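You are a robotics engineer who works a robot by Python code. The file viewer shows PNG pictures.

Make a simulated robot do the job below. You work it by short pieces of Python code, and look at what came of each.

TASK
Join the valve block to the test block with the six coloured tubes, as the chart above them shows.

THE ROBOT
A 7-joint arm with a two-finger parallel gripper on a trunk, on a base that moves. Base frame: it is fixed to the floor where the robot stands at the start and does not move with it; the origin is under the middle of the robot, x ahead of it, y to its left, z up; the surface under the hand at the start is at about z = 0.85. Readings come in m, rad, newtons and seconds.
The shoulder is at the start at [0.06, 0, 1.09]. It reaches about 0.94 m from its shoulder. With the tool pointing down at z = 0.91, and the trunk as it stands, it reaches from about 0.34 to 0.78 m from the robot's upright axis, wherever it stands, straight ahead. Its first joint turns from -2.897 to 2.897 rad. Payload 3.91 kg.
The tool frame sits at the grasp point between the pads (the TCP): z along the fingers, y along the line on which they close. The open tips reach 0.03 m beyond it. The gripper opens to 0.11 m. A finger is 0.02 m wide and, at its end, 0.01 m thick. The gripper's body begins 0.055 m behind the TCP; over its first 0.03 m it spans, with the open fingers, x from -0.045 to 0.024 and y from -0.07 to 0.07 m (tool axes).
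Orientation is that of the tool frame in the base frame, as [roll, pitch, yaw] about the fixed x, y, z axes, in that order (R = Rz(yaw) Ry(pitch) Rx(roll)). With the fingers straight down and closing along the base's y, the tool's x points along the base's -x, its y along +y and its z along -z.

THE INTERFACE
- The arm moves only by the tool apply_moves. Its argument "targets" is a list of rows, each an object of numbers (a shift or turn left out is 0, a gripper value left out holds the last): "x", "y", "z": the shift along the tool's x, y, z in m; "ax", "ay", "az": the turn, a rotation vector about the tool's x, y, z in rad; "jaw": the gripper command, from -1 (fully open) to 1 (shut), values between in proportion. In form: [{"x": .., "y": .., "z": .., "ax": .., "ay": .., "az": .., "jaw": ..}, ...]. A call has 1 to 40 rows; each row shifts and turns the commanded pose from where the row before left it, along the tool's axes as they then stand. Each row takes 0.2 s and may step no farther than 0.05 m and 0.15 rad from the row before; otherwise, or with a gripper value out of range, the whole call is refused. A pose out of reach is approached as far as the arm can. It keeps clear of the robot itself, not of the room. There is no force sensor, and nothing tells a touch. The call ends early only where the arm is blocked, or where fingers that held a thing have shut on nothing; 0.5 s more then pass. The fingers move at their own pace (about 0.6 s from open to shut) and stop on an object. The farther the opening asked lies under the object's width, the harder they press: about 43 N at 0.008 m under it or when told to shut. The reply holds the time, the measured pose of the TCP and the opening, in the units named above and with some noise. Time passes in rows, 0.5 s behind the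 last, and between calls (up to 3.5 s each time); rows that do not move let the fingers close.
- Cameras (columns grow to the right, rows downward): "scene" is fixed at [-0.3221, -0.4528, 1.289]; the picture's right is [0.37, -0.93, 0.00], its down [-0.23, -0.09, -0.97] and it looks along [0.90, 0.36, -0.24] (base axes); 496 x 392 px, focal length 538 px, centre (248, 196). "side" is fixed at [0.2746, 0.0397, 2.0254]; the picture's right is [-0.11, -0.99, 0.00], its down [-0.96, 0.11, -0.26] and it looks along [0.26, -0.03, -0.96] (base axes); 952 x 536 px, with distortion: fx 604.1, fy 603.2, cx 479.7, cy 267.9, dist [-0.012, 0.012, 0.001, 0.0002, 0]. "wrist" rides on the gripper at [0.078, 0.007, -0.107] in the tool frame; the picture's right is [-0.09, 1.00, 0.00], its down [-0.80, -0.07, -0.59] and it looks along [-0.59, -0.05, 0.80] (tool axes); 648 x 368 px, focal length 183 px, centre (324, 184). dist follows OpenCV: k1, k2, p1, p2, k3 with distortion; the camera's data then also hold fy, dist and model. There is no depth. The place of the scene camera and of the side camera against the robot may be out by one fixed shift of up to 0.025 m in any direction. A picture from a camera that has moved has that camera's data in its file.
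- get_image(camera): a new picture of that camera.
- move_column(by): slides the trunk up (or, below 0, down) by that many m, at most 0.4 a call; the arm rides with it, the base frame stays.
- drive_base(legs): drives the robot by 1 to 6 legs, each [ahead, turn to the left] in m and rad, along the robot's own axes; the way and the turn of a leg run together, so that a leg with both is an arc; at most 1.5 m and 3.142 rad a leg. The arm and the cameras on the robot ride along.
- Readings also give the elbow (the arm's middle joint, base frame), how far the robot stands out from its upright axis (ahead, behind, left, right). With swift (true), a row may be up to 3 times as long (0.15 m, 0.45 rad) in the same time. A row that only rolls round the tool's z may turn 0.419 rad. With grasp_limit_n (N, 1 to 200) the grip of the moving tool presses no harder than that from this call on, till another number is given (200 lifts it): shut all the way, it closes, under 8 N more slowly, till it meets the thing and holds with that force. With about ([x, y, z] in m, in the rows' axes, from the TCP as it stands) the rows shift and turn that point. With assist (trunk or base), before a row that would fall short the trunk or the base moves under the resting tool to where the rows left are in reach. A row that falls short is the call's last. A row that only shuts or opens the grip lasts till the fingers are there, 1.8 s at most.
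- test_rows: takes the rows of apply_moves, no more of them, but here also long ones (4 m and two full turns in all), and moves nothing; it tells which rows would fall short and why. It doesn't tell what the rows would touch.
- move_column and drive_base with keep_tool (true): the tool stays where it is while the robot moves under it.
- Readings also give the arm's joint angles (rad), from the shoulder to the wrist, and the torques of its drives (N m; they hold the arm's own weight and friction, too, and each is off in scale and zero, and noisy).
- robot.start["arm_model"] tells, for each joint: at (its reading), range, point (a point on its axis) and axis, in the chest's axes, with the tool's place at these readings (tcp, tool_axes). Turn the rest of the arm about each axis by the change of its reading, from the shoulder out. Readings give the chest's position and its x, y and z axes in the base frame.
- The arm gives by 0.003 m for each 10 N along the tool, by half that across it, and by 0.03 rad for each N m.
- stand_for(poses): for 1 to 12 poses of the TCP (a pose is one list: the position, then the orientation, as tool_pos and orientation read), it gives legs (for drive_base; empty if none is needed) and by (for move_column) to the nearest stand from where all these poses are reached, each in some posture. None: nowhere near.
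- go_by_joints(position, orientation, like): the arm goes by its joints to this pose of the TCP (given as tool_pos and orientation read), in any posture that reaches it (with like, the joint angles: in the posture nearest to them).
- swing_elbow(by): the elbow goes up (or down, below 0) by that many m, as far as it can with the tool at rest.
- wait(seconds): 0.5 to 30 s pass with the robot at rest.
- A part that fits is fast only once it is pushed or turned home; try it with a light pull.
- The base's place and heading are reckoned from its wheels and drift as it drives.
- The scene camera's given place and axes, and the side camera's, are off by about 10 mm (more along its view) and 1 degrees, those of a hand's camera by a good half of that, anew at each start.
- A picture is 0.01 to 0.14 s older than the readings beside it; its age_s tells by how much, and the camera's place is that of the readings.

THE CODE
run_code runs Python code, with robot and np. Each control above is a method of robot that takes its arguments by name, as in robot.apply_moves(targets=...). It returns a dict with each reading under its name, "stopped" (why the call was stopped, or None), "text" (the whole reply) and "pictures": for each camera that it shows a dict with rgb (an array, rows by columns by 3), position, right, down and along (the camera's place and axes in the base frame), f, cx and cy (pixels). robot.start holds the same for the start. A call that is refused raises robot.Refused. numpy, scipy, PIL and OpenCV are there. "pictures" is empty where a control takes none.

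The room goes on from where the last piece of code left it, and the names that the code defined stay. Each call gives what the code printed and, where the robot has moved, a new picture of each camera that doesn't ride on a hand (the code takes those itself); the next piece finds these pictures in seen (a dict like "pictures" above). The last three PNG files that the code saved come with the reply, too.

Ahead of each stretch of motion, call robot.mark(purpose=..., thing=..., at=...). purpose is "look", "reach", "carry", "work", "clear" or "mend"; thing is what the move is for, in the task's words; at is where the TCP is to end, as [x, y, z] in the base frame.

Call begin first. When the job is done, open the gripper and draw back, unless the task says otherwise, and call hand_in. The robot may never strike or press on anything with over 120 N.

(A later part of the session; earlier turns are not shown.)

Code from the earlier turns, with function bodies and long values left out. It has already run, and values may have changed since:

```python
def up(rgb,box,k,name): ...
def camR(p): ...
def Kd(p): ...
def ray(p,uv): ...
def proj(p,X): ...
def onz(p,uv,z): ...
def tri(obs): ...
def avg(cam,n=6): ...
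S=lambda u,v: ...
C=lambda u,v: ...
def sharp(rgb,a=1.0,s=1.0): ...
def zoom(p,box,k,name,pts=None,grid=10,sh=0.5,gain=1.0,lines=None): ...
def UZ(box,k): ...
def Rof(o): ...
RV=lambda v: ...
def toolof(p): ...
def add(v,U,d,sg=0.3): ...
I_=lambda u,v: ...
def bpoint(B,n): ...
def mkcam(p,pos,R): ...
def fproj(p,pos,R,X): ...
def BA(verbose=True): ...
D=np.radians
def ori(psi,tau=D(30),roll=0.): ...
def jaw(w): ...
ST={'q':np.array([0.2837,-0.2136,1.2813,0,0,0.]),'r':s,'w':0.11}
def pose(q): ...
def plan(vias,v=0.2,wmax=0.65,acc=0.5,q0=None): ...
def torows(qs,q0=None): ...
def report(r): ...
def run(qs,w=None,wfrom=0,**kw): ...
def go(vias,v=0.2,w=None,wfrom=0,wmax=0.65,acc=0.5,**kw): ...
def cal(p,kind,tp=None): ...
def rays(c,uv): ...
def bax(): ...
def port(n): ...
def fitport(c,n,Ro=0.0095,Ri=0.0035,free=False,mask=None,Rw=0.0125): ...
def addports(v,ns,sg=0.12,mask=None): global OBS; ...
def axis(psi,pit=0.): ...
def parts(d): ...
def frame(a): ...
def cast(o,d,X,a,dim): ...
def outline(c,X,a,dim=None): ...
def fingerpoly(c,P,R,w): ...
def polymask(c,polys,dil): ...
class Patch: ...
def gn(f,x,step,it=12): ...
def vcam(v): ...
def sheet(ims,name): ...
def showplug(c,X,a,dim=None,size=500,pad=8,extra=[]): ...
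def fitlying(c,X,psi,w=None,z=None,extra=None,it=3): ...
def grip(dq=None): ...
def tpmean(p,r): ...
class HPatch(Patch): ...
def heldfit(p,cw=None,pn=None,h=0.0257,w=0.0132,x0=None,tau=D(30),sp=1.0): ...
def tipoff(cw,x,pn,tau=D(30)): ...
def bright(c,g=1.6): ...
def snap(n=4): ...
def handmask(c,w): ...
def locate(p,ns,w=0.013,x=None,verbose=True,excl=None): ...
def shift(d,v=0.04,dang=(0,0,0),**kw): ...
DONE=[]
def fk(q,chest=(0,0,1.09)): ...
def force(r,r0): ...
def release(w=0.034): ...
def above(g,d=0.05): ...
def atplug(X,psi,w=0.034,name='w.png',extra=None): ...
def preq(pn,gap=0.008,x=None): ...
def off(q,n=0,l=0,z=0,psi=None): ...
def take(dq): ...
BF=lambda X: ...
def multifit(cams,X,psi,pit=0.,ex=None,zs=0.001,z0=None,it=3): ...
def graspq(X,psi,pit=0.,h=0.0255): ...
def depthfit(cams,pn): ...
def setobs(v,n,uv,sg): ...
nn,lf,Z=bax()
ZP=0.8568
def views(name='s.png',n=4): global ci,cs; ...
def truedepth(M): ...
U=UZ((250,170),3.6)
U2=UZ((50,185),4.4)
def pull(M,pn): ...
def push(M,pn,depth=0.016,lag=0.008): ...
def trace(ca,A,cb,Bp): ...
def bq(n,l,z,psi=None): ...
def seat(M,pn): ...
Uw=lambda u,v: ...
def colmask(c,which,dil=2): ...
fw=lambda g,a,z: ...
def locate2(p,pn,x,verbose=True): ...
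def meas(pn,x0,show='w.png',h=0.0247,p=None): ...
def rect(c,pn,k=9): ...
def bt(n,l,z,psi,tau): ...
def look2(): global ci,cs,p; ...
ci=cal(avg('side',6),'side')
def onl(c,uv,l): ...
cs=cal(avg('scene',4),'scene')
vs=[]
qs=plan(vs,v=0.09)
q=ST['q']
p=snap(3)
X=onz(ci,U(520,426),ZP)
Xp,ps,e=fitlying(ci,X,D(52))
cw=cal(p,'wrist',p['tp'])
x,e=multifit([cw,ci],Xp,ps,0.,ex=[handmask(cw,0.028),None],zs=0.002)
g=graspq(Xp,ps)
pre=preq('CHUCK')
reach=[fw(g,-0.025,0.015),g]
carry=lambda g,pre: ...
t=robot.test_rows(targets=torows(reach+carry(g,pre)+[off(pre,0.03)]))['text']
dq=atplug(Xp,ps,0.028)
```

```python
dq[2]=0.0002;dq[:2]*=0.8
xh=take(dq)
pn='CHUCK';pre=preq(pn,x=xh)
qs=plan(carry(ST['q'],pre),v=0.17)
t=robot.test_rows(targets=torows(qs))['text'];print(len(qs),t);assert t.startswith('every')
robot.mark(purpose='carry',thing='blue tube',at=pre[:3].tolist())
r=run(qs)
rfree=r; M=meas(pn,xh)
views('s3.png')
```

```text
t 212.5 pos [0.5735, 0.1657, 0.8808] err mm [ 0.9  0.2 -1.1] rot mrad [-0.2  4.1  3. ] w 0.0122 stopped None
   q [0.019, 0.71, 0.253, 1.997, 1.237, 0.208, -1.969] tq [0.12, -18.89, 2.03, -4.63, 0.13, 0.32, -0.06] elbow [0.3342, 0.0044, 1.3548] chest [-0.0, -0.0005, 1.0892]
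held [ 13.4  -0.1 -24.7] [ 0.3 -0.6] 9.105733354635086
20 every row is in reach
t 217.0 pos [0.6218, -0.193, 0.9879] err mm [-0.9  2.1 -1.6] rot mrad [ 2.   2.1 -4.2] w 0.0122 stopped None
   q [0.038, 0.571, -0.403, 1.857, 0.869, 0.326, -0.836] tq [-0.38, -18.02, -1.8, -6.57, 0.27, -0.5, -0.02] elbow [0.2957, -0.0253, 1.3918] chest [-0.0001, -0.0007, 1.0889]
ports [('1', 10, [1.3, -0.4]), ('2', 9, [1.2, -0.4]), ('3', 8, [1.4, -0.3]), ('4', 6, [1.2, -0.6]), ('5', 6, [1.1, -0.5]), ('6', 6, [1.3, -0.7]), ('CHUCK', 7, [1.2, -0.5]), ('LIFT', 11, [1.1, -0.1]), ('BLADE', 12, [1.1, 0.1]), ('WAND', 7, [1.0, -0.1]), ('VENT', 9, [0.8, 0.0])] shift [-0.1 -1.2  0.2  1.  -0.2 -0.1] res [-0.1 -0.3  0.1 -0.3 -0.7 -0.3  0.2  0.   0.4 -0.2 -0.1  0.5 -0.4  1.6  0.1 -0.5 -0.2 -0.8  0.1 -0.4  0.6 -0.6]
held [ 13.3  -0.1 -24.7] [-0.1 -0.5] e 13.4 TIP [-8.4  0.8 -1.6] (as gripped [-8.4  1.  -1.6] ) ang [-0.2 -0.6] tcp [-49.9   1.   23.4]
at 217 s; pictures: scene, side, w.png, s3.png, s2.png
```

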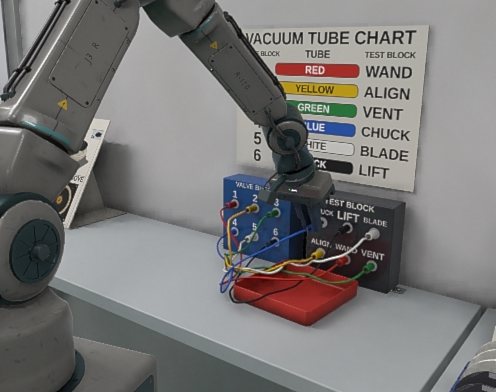

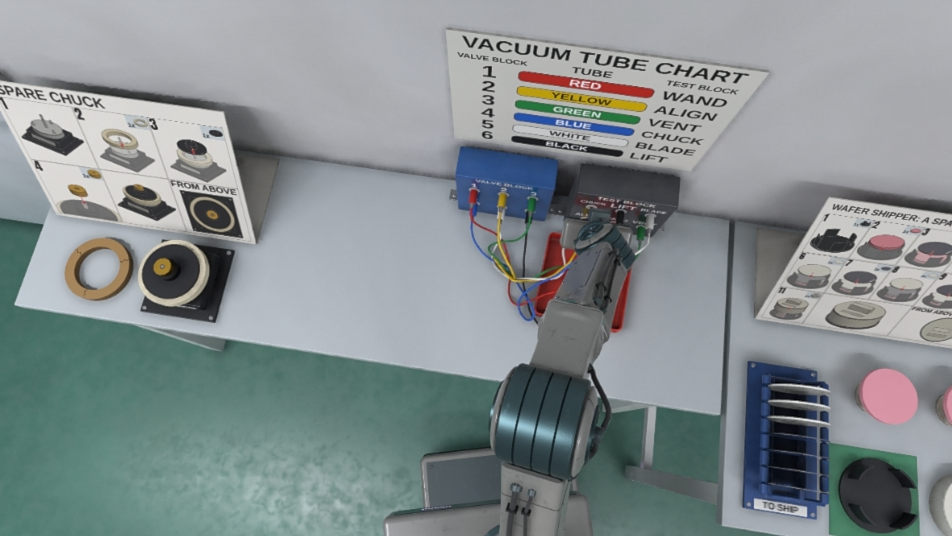

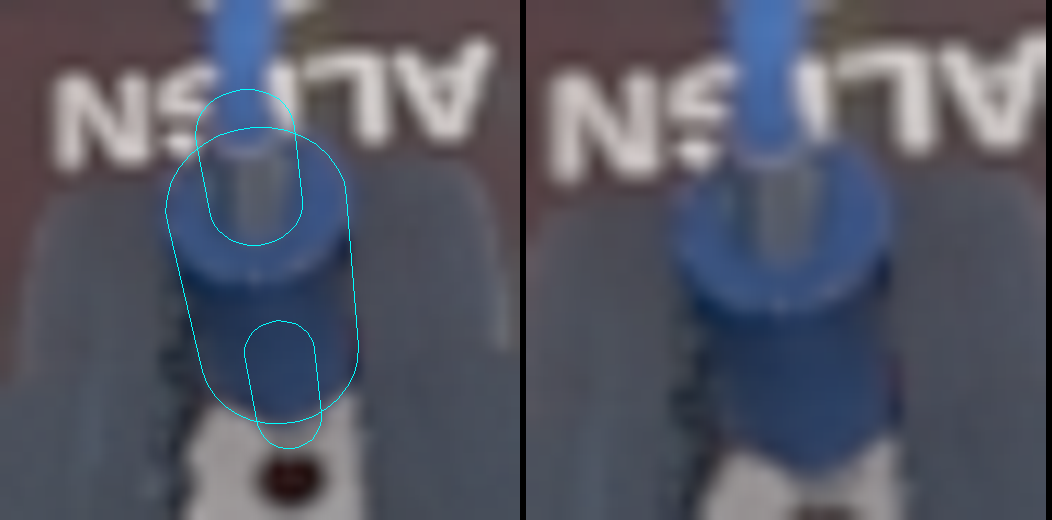

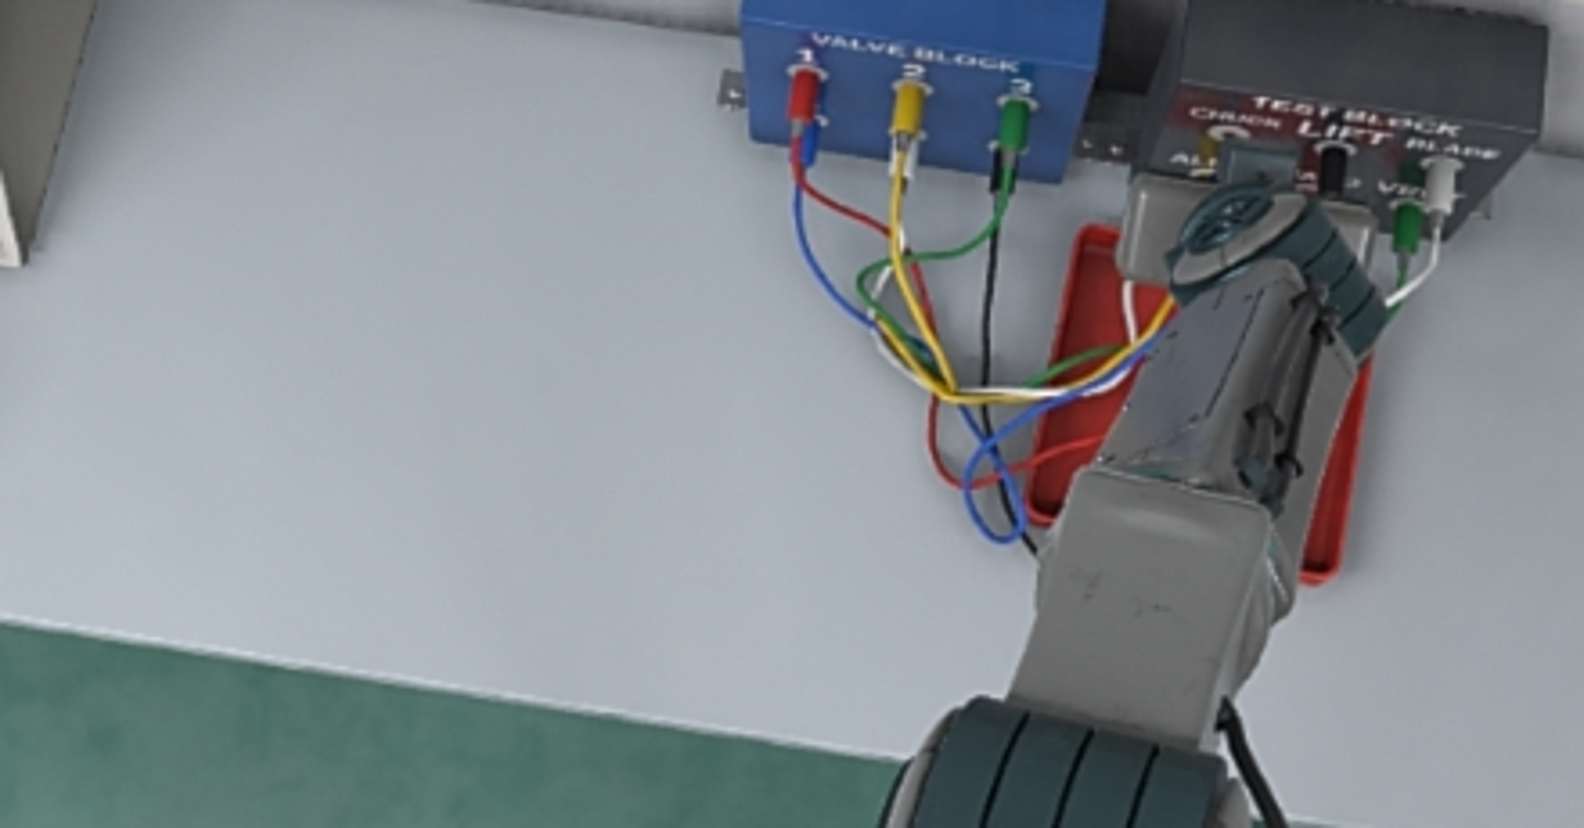

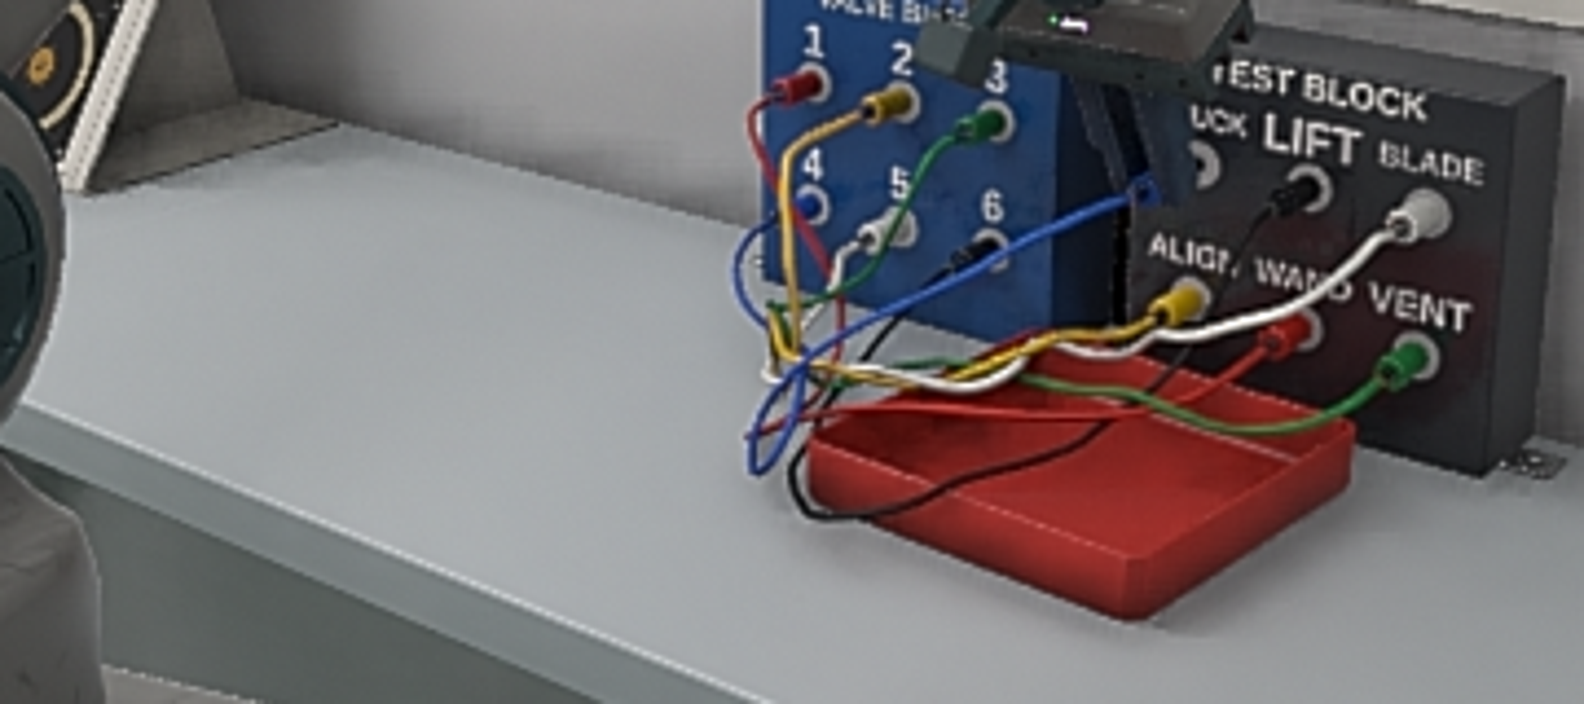

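```python
M=push(M,pn,lag=0.0095);f=force(ST['r'],rfree)[0];print(truedepth(M))
if truedepth(M)>0.0135 and M['o'][0]>0.0115 and f>17: M=pull(M,pn);print(truedepth(M))
else: print('NOT SEATED?')
views('s3.png',n=6)
```

```text
t 219.0 pos [0.6457, -0.2025, 0.9896] err mm [-9.2  2.3 -1.7] rot mrad [ 8.1 21.5  2.3] w 0.0122 stopped None
   q [0.021, 0.634, -0.443, 1.751, 0.829, 0.396, -0.77] tq [-1.27, -22.84, -2.17, -17.12, 1.42, -4.01, -0.04] elbow [0.3108, -0.0221, 1.3739] chest [-0.0019, 0.0003, 1.0885]
force [21.5 -0.3  3.8]
ports [('1', 12, [-0.1, 0.2]), ('2', 9, [-0.2, 0.1]), ('3', 9, [0.1, 0.2]), ('4', 9, [-0.5, 0.1]), ('6', 7, [-0.1, 0.4]), ('LIFT', 10, [-0.0, 0.3]), ('BLADE', 9, [0.4, 0.4]), ('WAND', 6, [0.3, 0.6]), ('VENT', 8, [0.1, 0.4])] shift [-0.2 -0.  -0.2  0.6  0.1 -0.2] res [-0.4 -0.   0.4  0.2 -0.6  0.   0.6  0.3 -0.1 -0.1  0.7 -0.1 -0.4 -0.1 -0.4 -0.4  0.2  0.2]
held [ 13.8  -0.1 -24.7] [-0.4 -0.2] e 5.9 TIP [15.7 -0.1 -0.5] (as gripped [15.2  0.1 -0.6] ) ang [-0.3 -0.8] tcp [-26.1   0.1  24.8]
0.015360890692946461
t 220.0 pos [0.6455, -0.2024, 0.9894] err mm [ 1.2 -0.4 -1.9] rot mrad [3.6 4.8 3.3] w 0.0122 stopped None
   q [0.024, 0.621, -0.435, 1.766, 0.834, 0.379, -0.78] tq [-0.1, -22.13, -2.48, -8.55, 0.47, -1.07, -0.06] elbow [0.3074, -0.0221, 1.3822] chest [0.0002, 0.0002, 1.0897]
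force [-0.6 -0.3  6.5]
ports [('2', 11, [-0.6, -0.3]), ('3', 11, [-0.4, -0.2]), ('4', 10, [-0.6, -0.3]), ('6', 8, [-0.5, -0.2]), ('LIFT', 10, [-0.7, -0.4]), ('BLADE', 9, [-0.3, -0.4]), ('WAND', 6, [-0.3, -0.1]), ('VENT', 8, [-0.5, -0.4])] shift [0.1 0.4 0.3 0.  0.1 0.3] res [ 0.3  0.2 -0.5 -0.2  0.3  0.2 -0.1 -0.2  0.9  0.2 -0.4  0.2 -0.3 -0.4  0.2  0.2]
held [ 13.8  -0.1 -24.7] [-0.4 -0.2] e 6.0 TIP [15.6 -0.1 -0.4] (as gripped [15.6 -0.1 -0.4] ) ang [-0.2 -0.5] tcp [-26.3   0.1  24.6]
0.015395663259490171
at 220 s; pictures: scene, side, w.png, s3.png, s2.png
```

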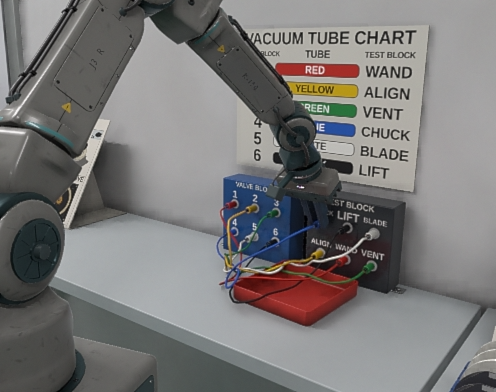

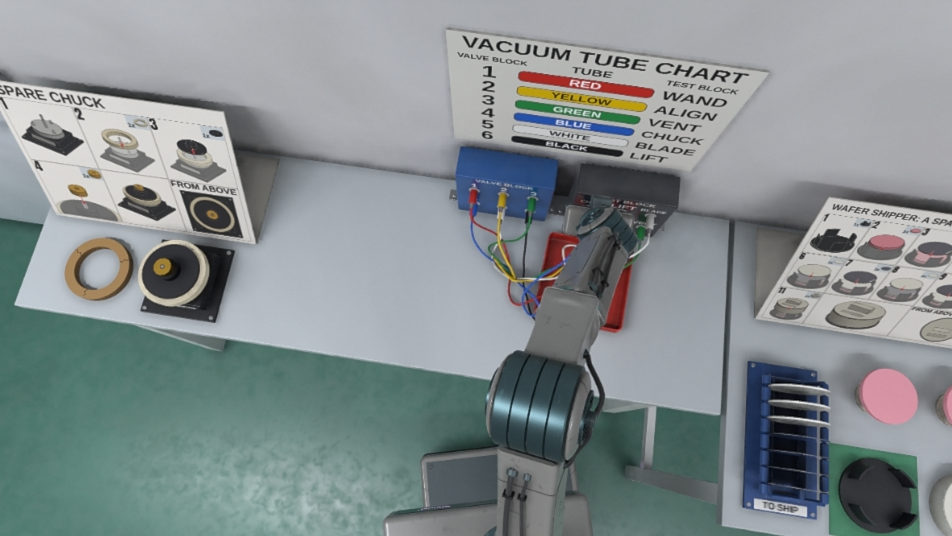

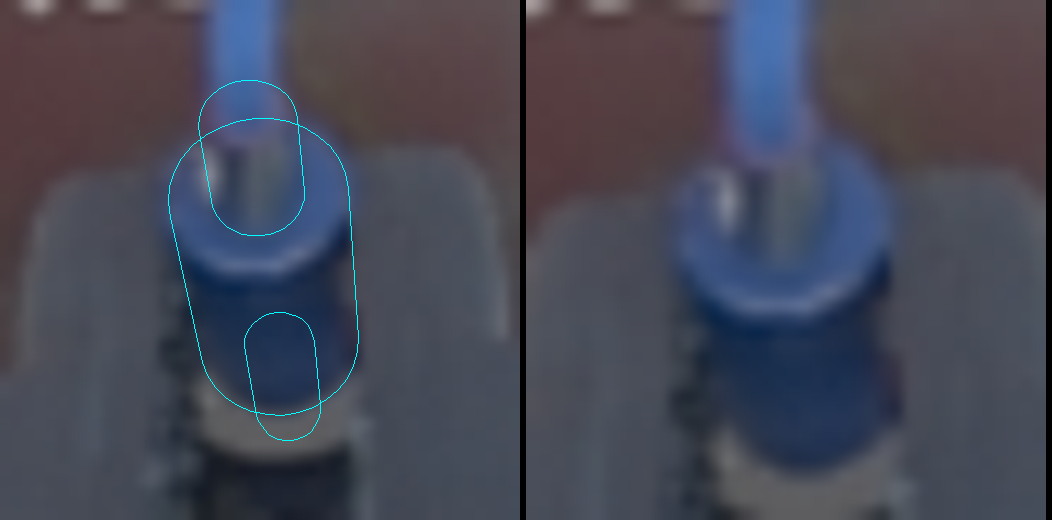

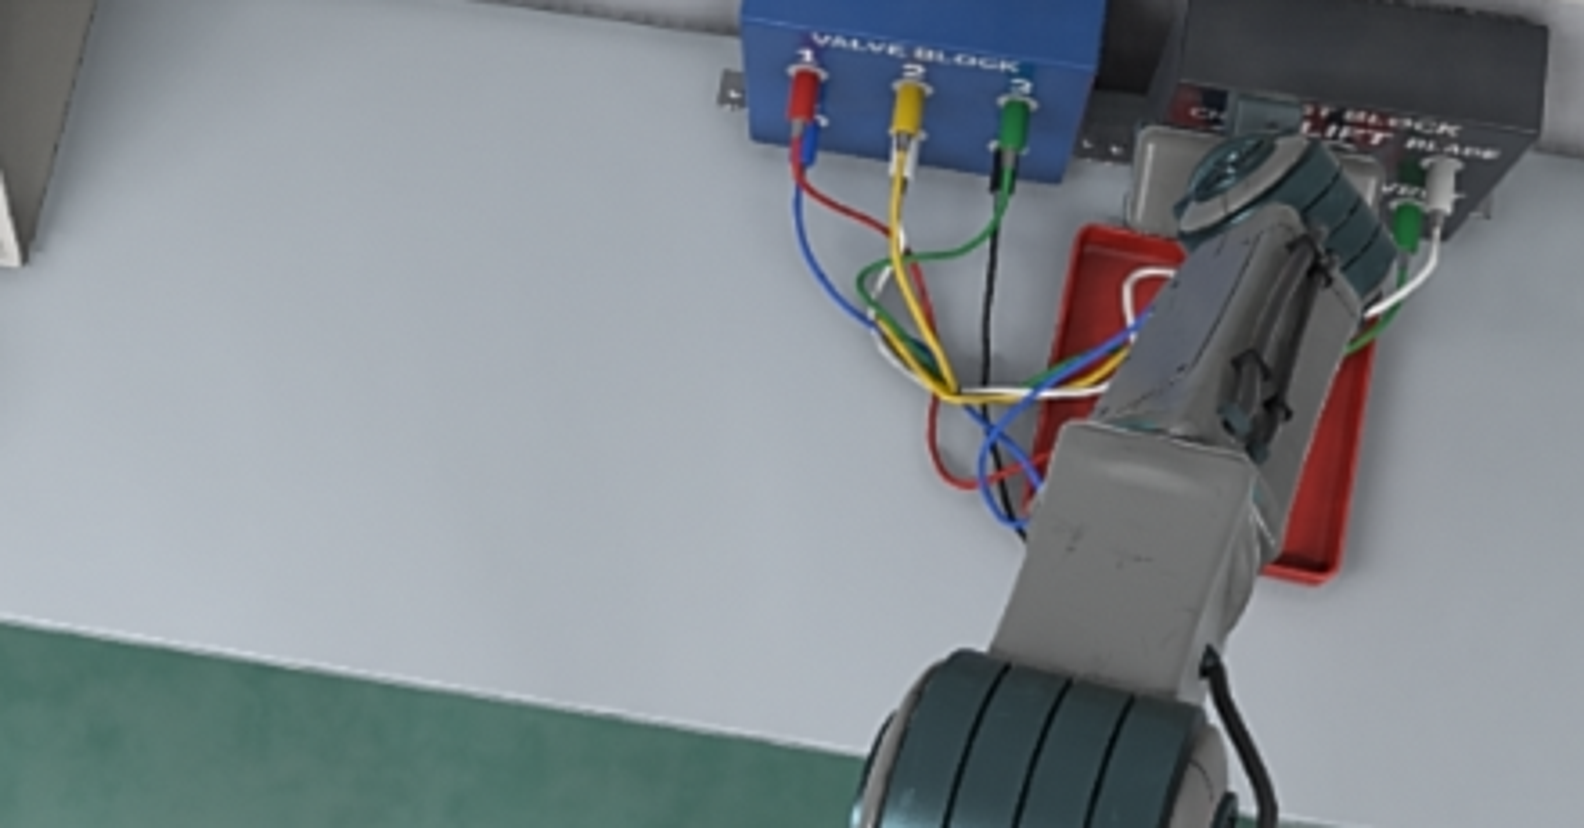

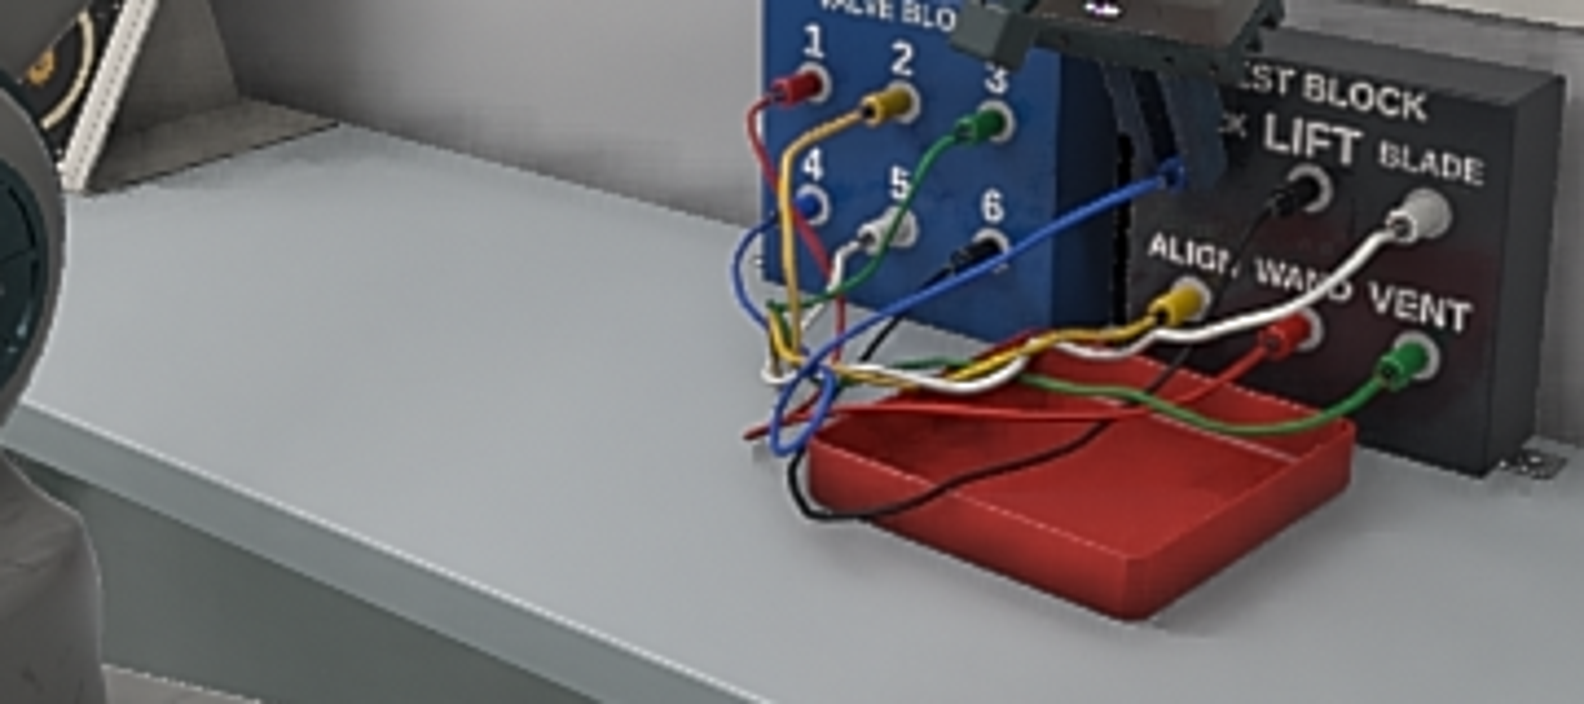

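```python
r=shift([-0.0011,0,-0.0006],v=0.03);print(force(r,rfree));M=meas(pn,M['x']);print(truedepth(M))
assert truedepth(M)>0.0148
DONE.append('CHUCK')
q=ST['q'];end=bt(-0.22,0.06,1.13,-15,18)
release(0.034)
robot.mark(purpose='clear',thing='blue tube',at=end[:3].tolist())
r=go([off(q,-0.022,0,0.038),end],v=0.18,w=0.08,wfrom=4)
views(n=8)
sheet([rect(ci,k,5) for k in ['1','2','3','4','5','6','CHUCK','LIFT','BLADE','ALIGN','WAND','VENT']],'s3.png')
```

```text
t 220.6 pos [0.6454, -0.2024, 0.9893] err mm [ 2.1 -0.7 -1.4] rot mrad [-0.1  1.7  0.7] w 0.0122 stopped None
   q [0.03, 0.62, -0.428, 1.77, 0.838, 0.374, -0.785] tq [0.16, -22.33, -2.92, -7.44, 0.3, -0.66, -0.07] elbow [0.3079, -0.0221, 1.38] chest [0.0004, 0.0001, 1.0897]
[-4.4 -0.6  7.7]
ports [('1', 11, [0.0, -0.4]), ('2', 9, [-0.1, -0.4]), ('3', 10, [0.2, -0.3]), ('4', 11, [-0.4, -0.5]), ('6', 8, [-0.1, -0.2]), ('LIFT', 10, [-0.4, -0.1]), ('BLADE', 9, [-0.1, -0.0]), ('WAND', 6, [-0.1, -0.0]), ('VENT', 8, [-0.4, -0.1])] shift [ 0.1  0.1  0.1  1.  -0.   0.1] res [-0.1  0.1  0.3  0.3 -0.9  0.1  0.7  0.1 -0.1 -0.1  0.7 -0.1 -0.3 -0.  -0.4 -0.3  0.3  0.1]
held [ 13.6  -0.1 -24.7] [-0.5 -0.3] e 5.8 TIP [15.4 -0.1 -0.3] (as gripped [15.6  0.  -0.3] ) ang [-0.4 -0.4] tcp [-26.4   0.2  24.6]
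0.015311224221812943
t 221.5 pos [0.6429, -0.2008, 0.9903] err mm [-0.4  0.9 -0.4] rot mrad [-0.1  1.7  0.7] w 0.0342 stopped None
   q [0.028, 0.614, -0.429, 1.775, 0.836, 0.372, -0.785] tq [0.23, -19.25, -1.73, -6.6, 0.27, -0.41, -0.07] elbow [0.3068, -0.0211, 1.3808] chest [0.0001, -0.0, 1.0895]
t 224.0 pos [0.4591, -0.1467, 1.1293] err mm [-0.3 -0.3 -0.7] rot mrad [ 3.5  3.4 -2. ] w 0.0801 stopped None
   q [-0.504, 0.01, -0.878, 2.094, 0.063, 0.73, -0.147] tq [0.83, -5.93, 0.4, -7.89, 0.18, -0.25, -0.07] elbow [0.1012, -0.0124, 1.4685] chest [0.0004, 0.0002, 1.0894]
at 224 s; pictures: scene, side, s.png, s2.png, s3.png
```

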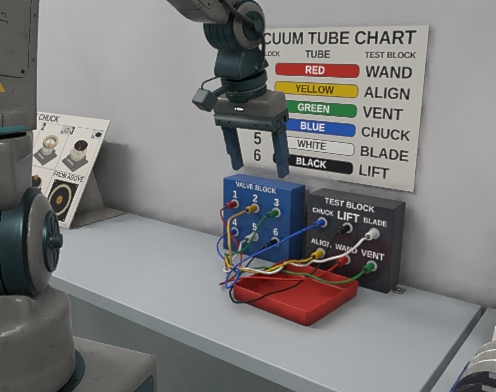

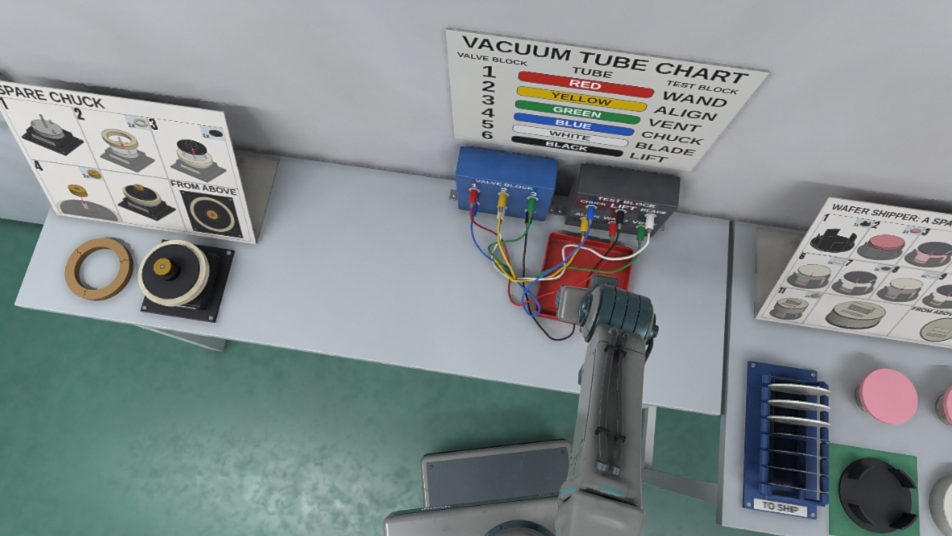

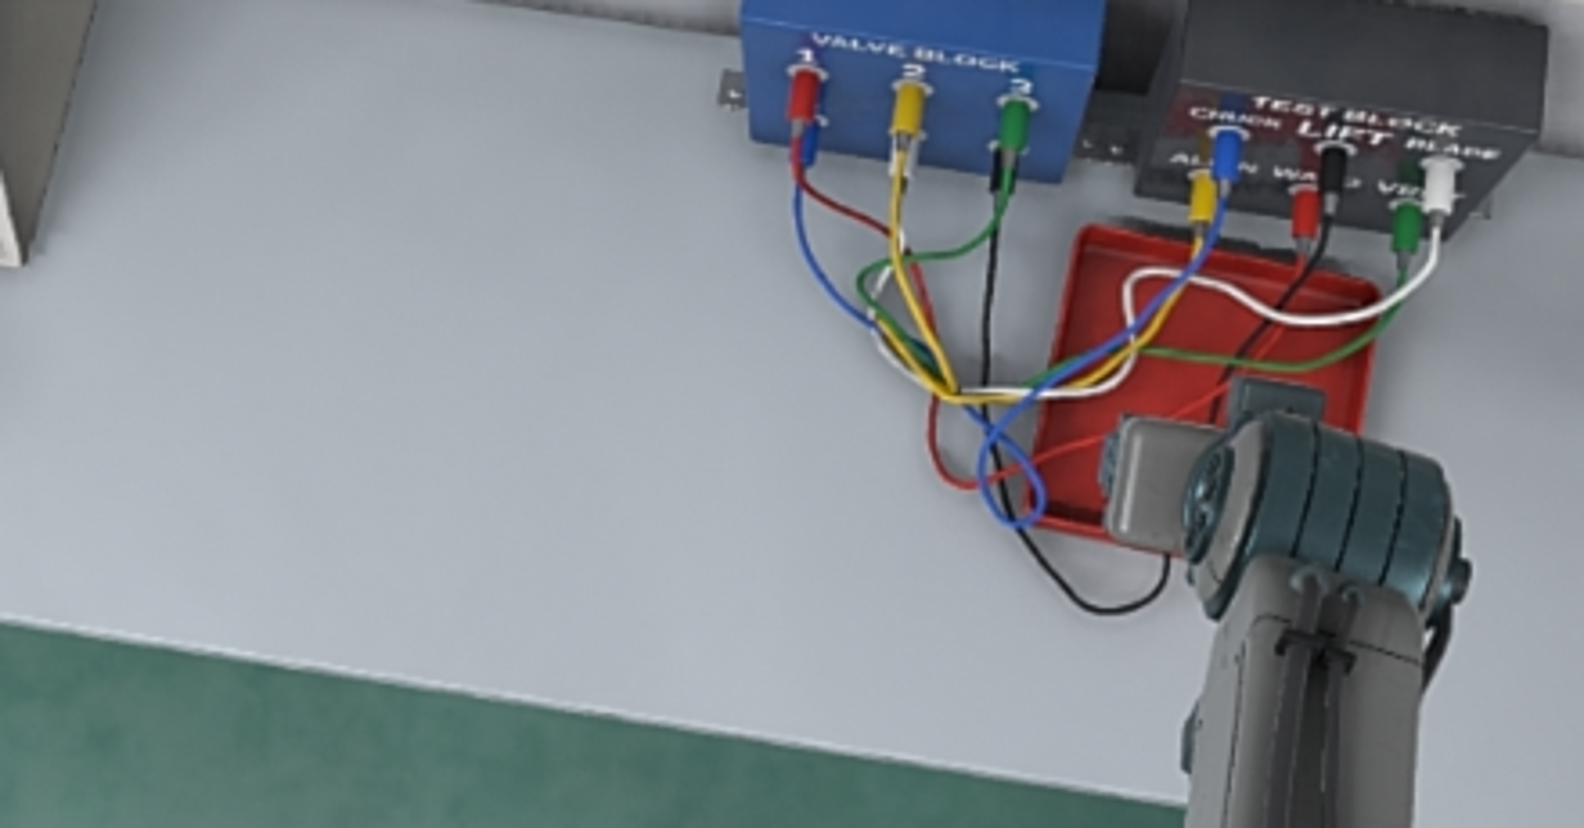

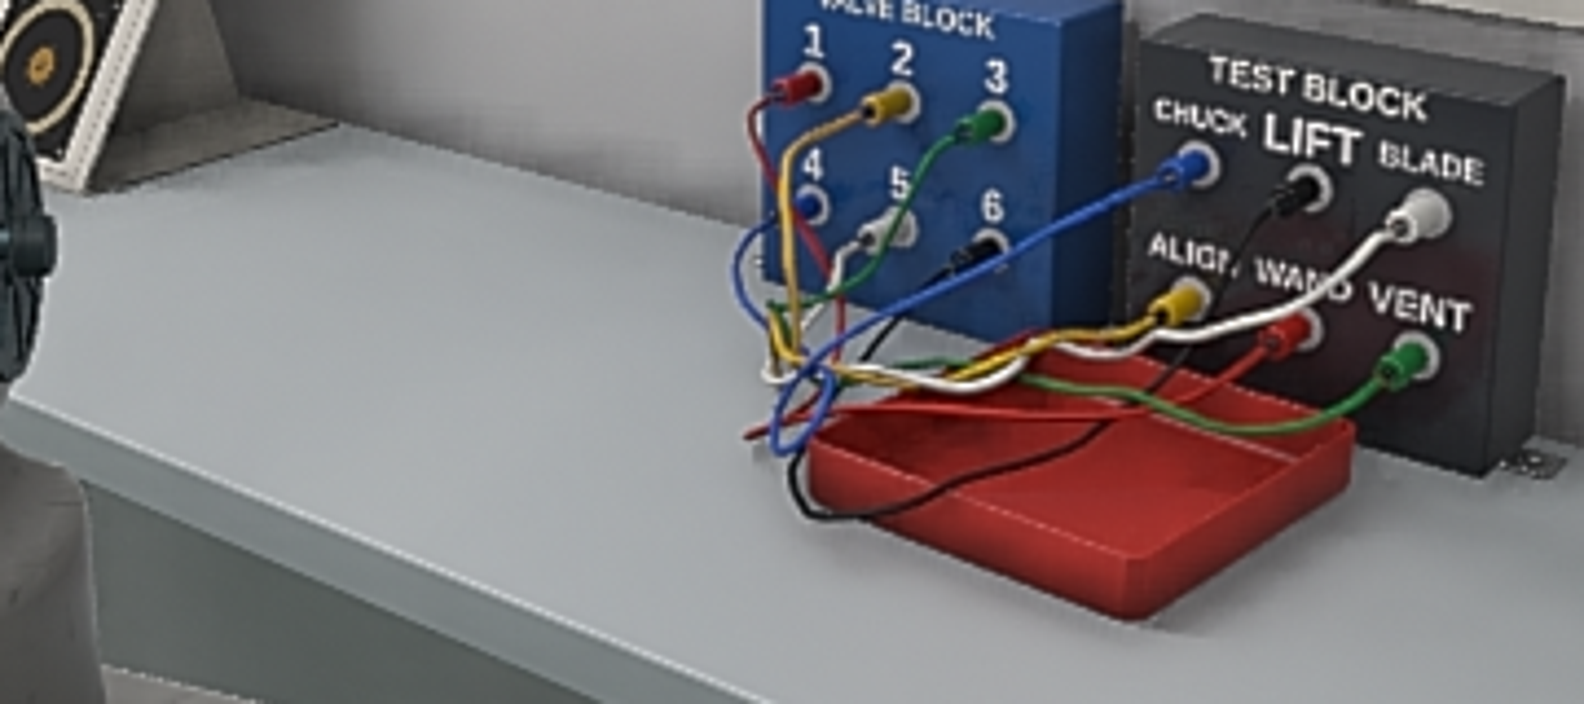

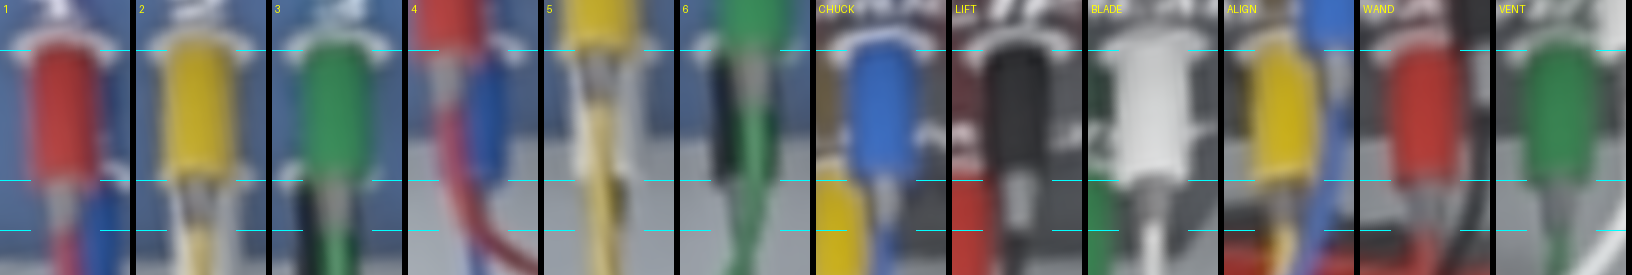

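```python
s0=robot.start['pictures']['side']['rgb'].astype(float);s1=np.asarray(ci['rgb'],float)
bl=((s0+s1)/2).astype(np.uint8)
zoom(bl,(0,60,952,536),1.7,'s.png',sh=0);zoom(bl,(510,215,670,360),7,'s2.png',sh=0)
T0=np.array([(-0.063,0.102),(-0.057,-0.069),(-0.2305,-0.0725),(-0.2355,0.100)])
cr=np.array([BF(onz(ci,U(*a),0.88))[:2] for a in [(1079,222),(1385,283),(1021,520)]]);c=(cr[1]+cr[2])/2
print(cr,c-T0.mean(0),np.linalg.norm(c-T0.mean(0)),np.linalg.norm(cr-T0[[0,1,3]],axis=1))
d0=T0[1]-T0[0];d1=cr[1]-cr[0];print(np.degrees(np.arctan2(d1[1],d1[0])-np.arctan2(d0[1],d0[0])))
p=snap(4);zoom(p,(170,40,480,230),5,None).rotate(180).save('s3.png')
```

```text
[[-0.0297  0.1198]
 [-0.039  -0.0503]
 [-0.2006  0.1297]] [0.0267 0.0246] 0.03628802316191943 [0.0378 0.026  0.0458]
-5.139011569618686
at 224 s; pictures: s.png, s2.png, s3.png
```

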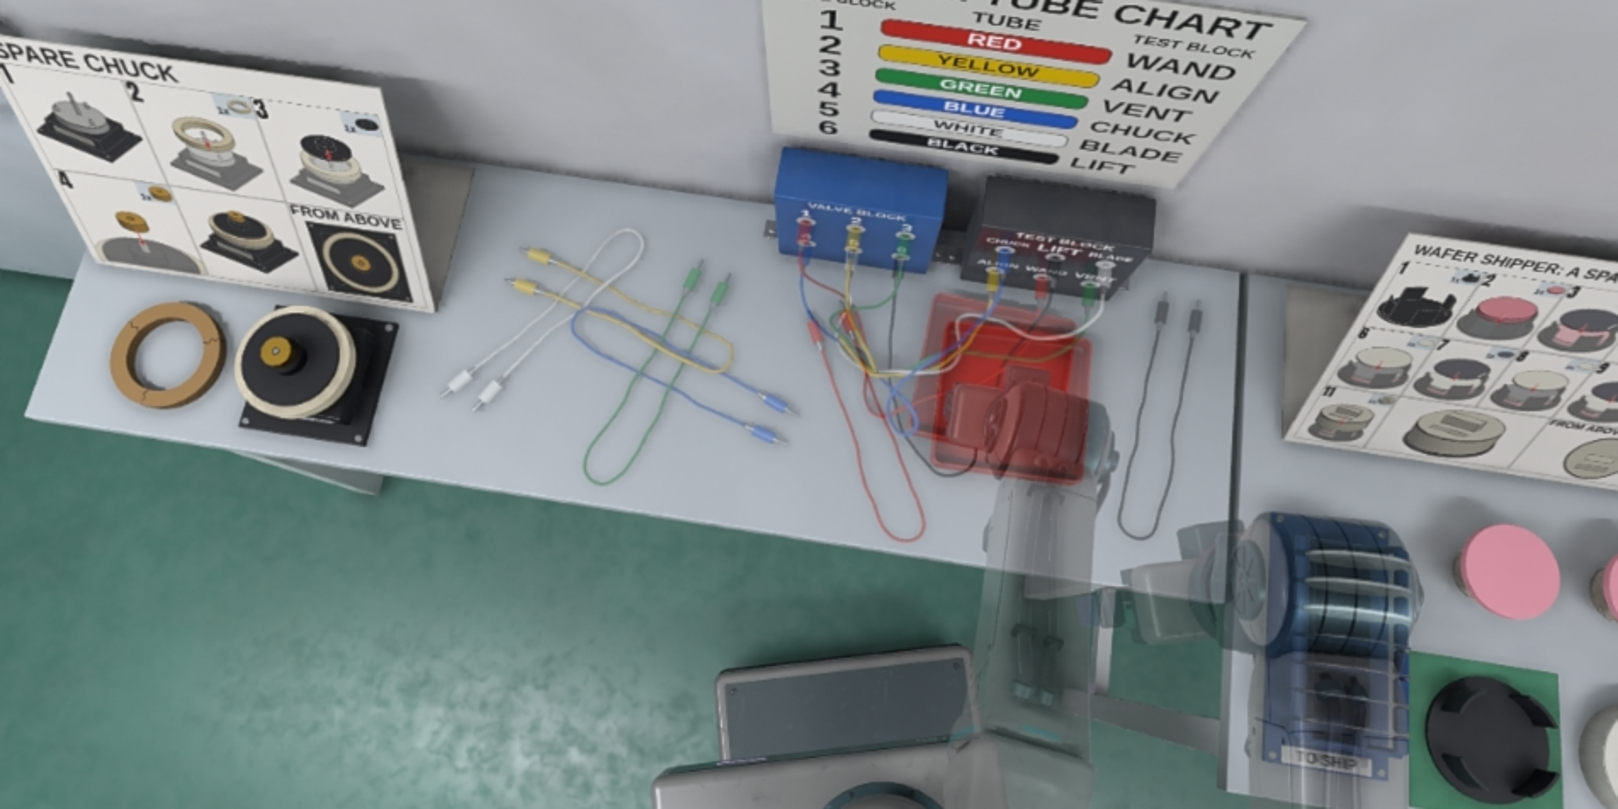

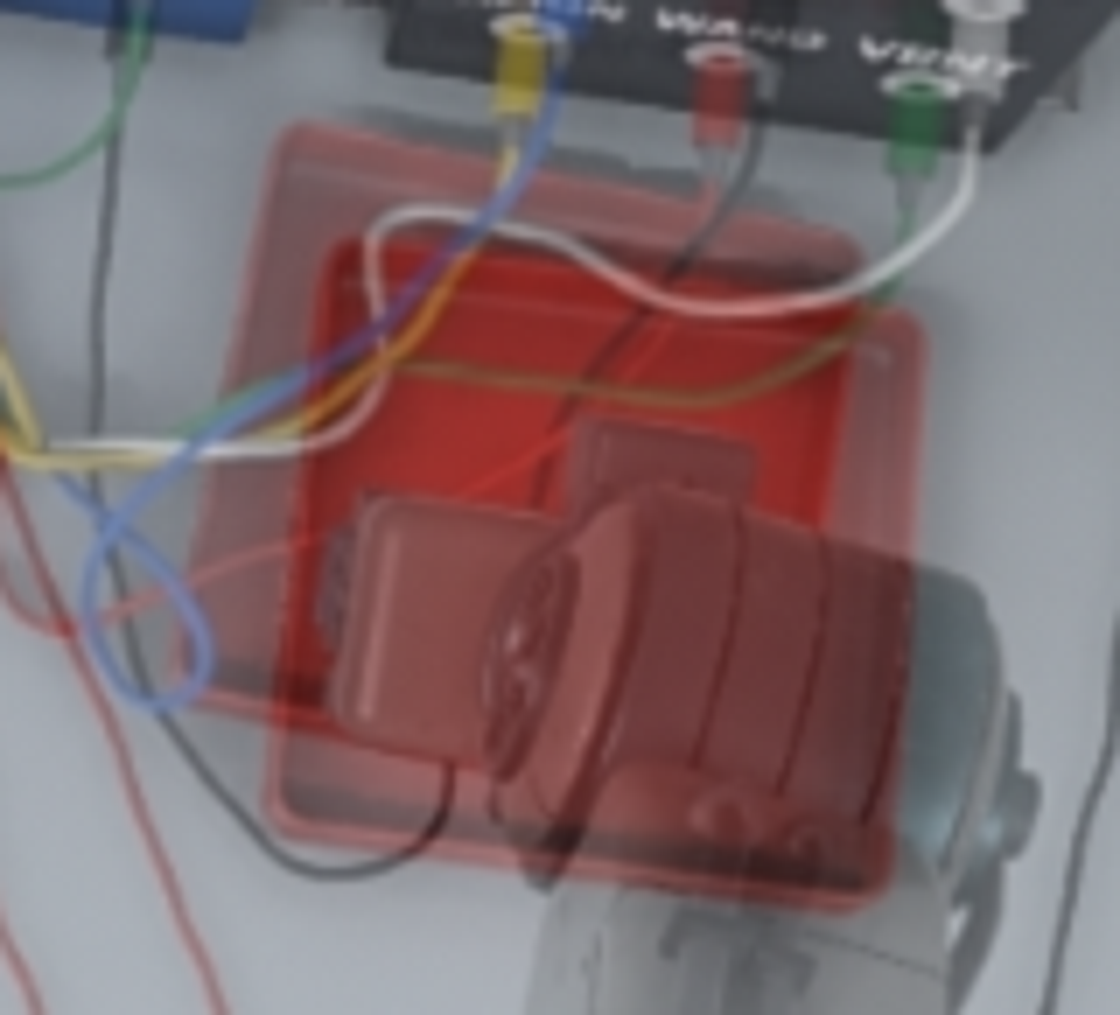

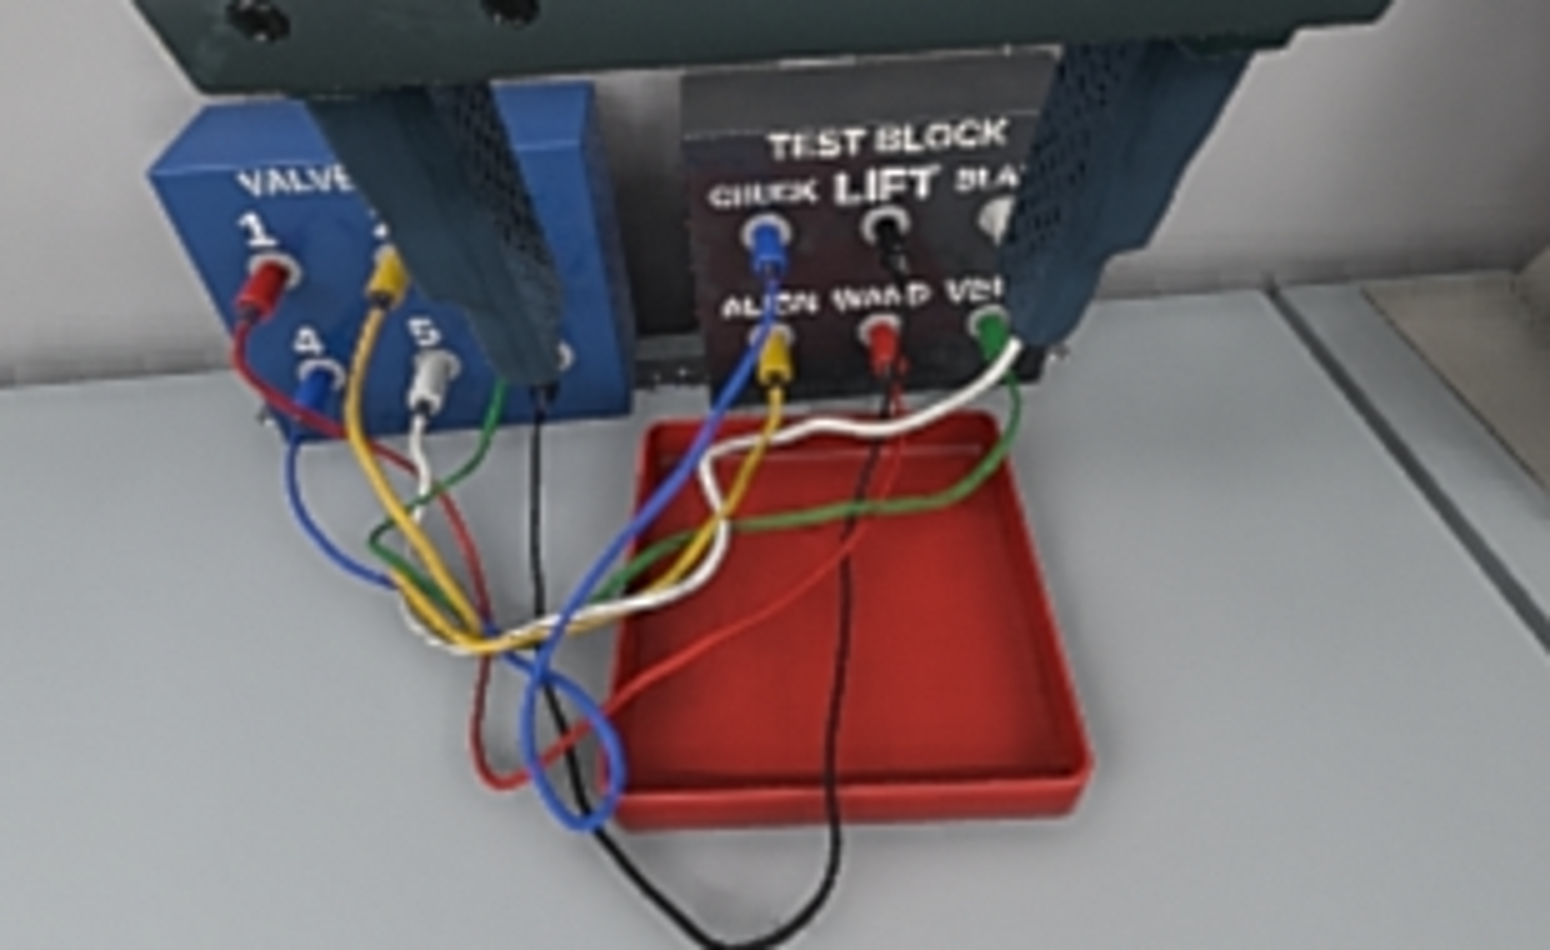

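Request:
hand_in()

```text
Handed in.
```

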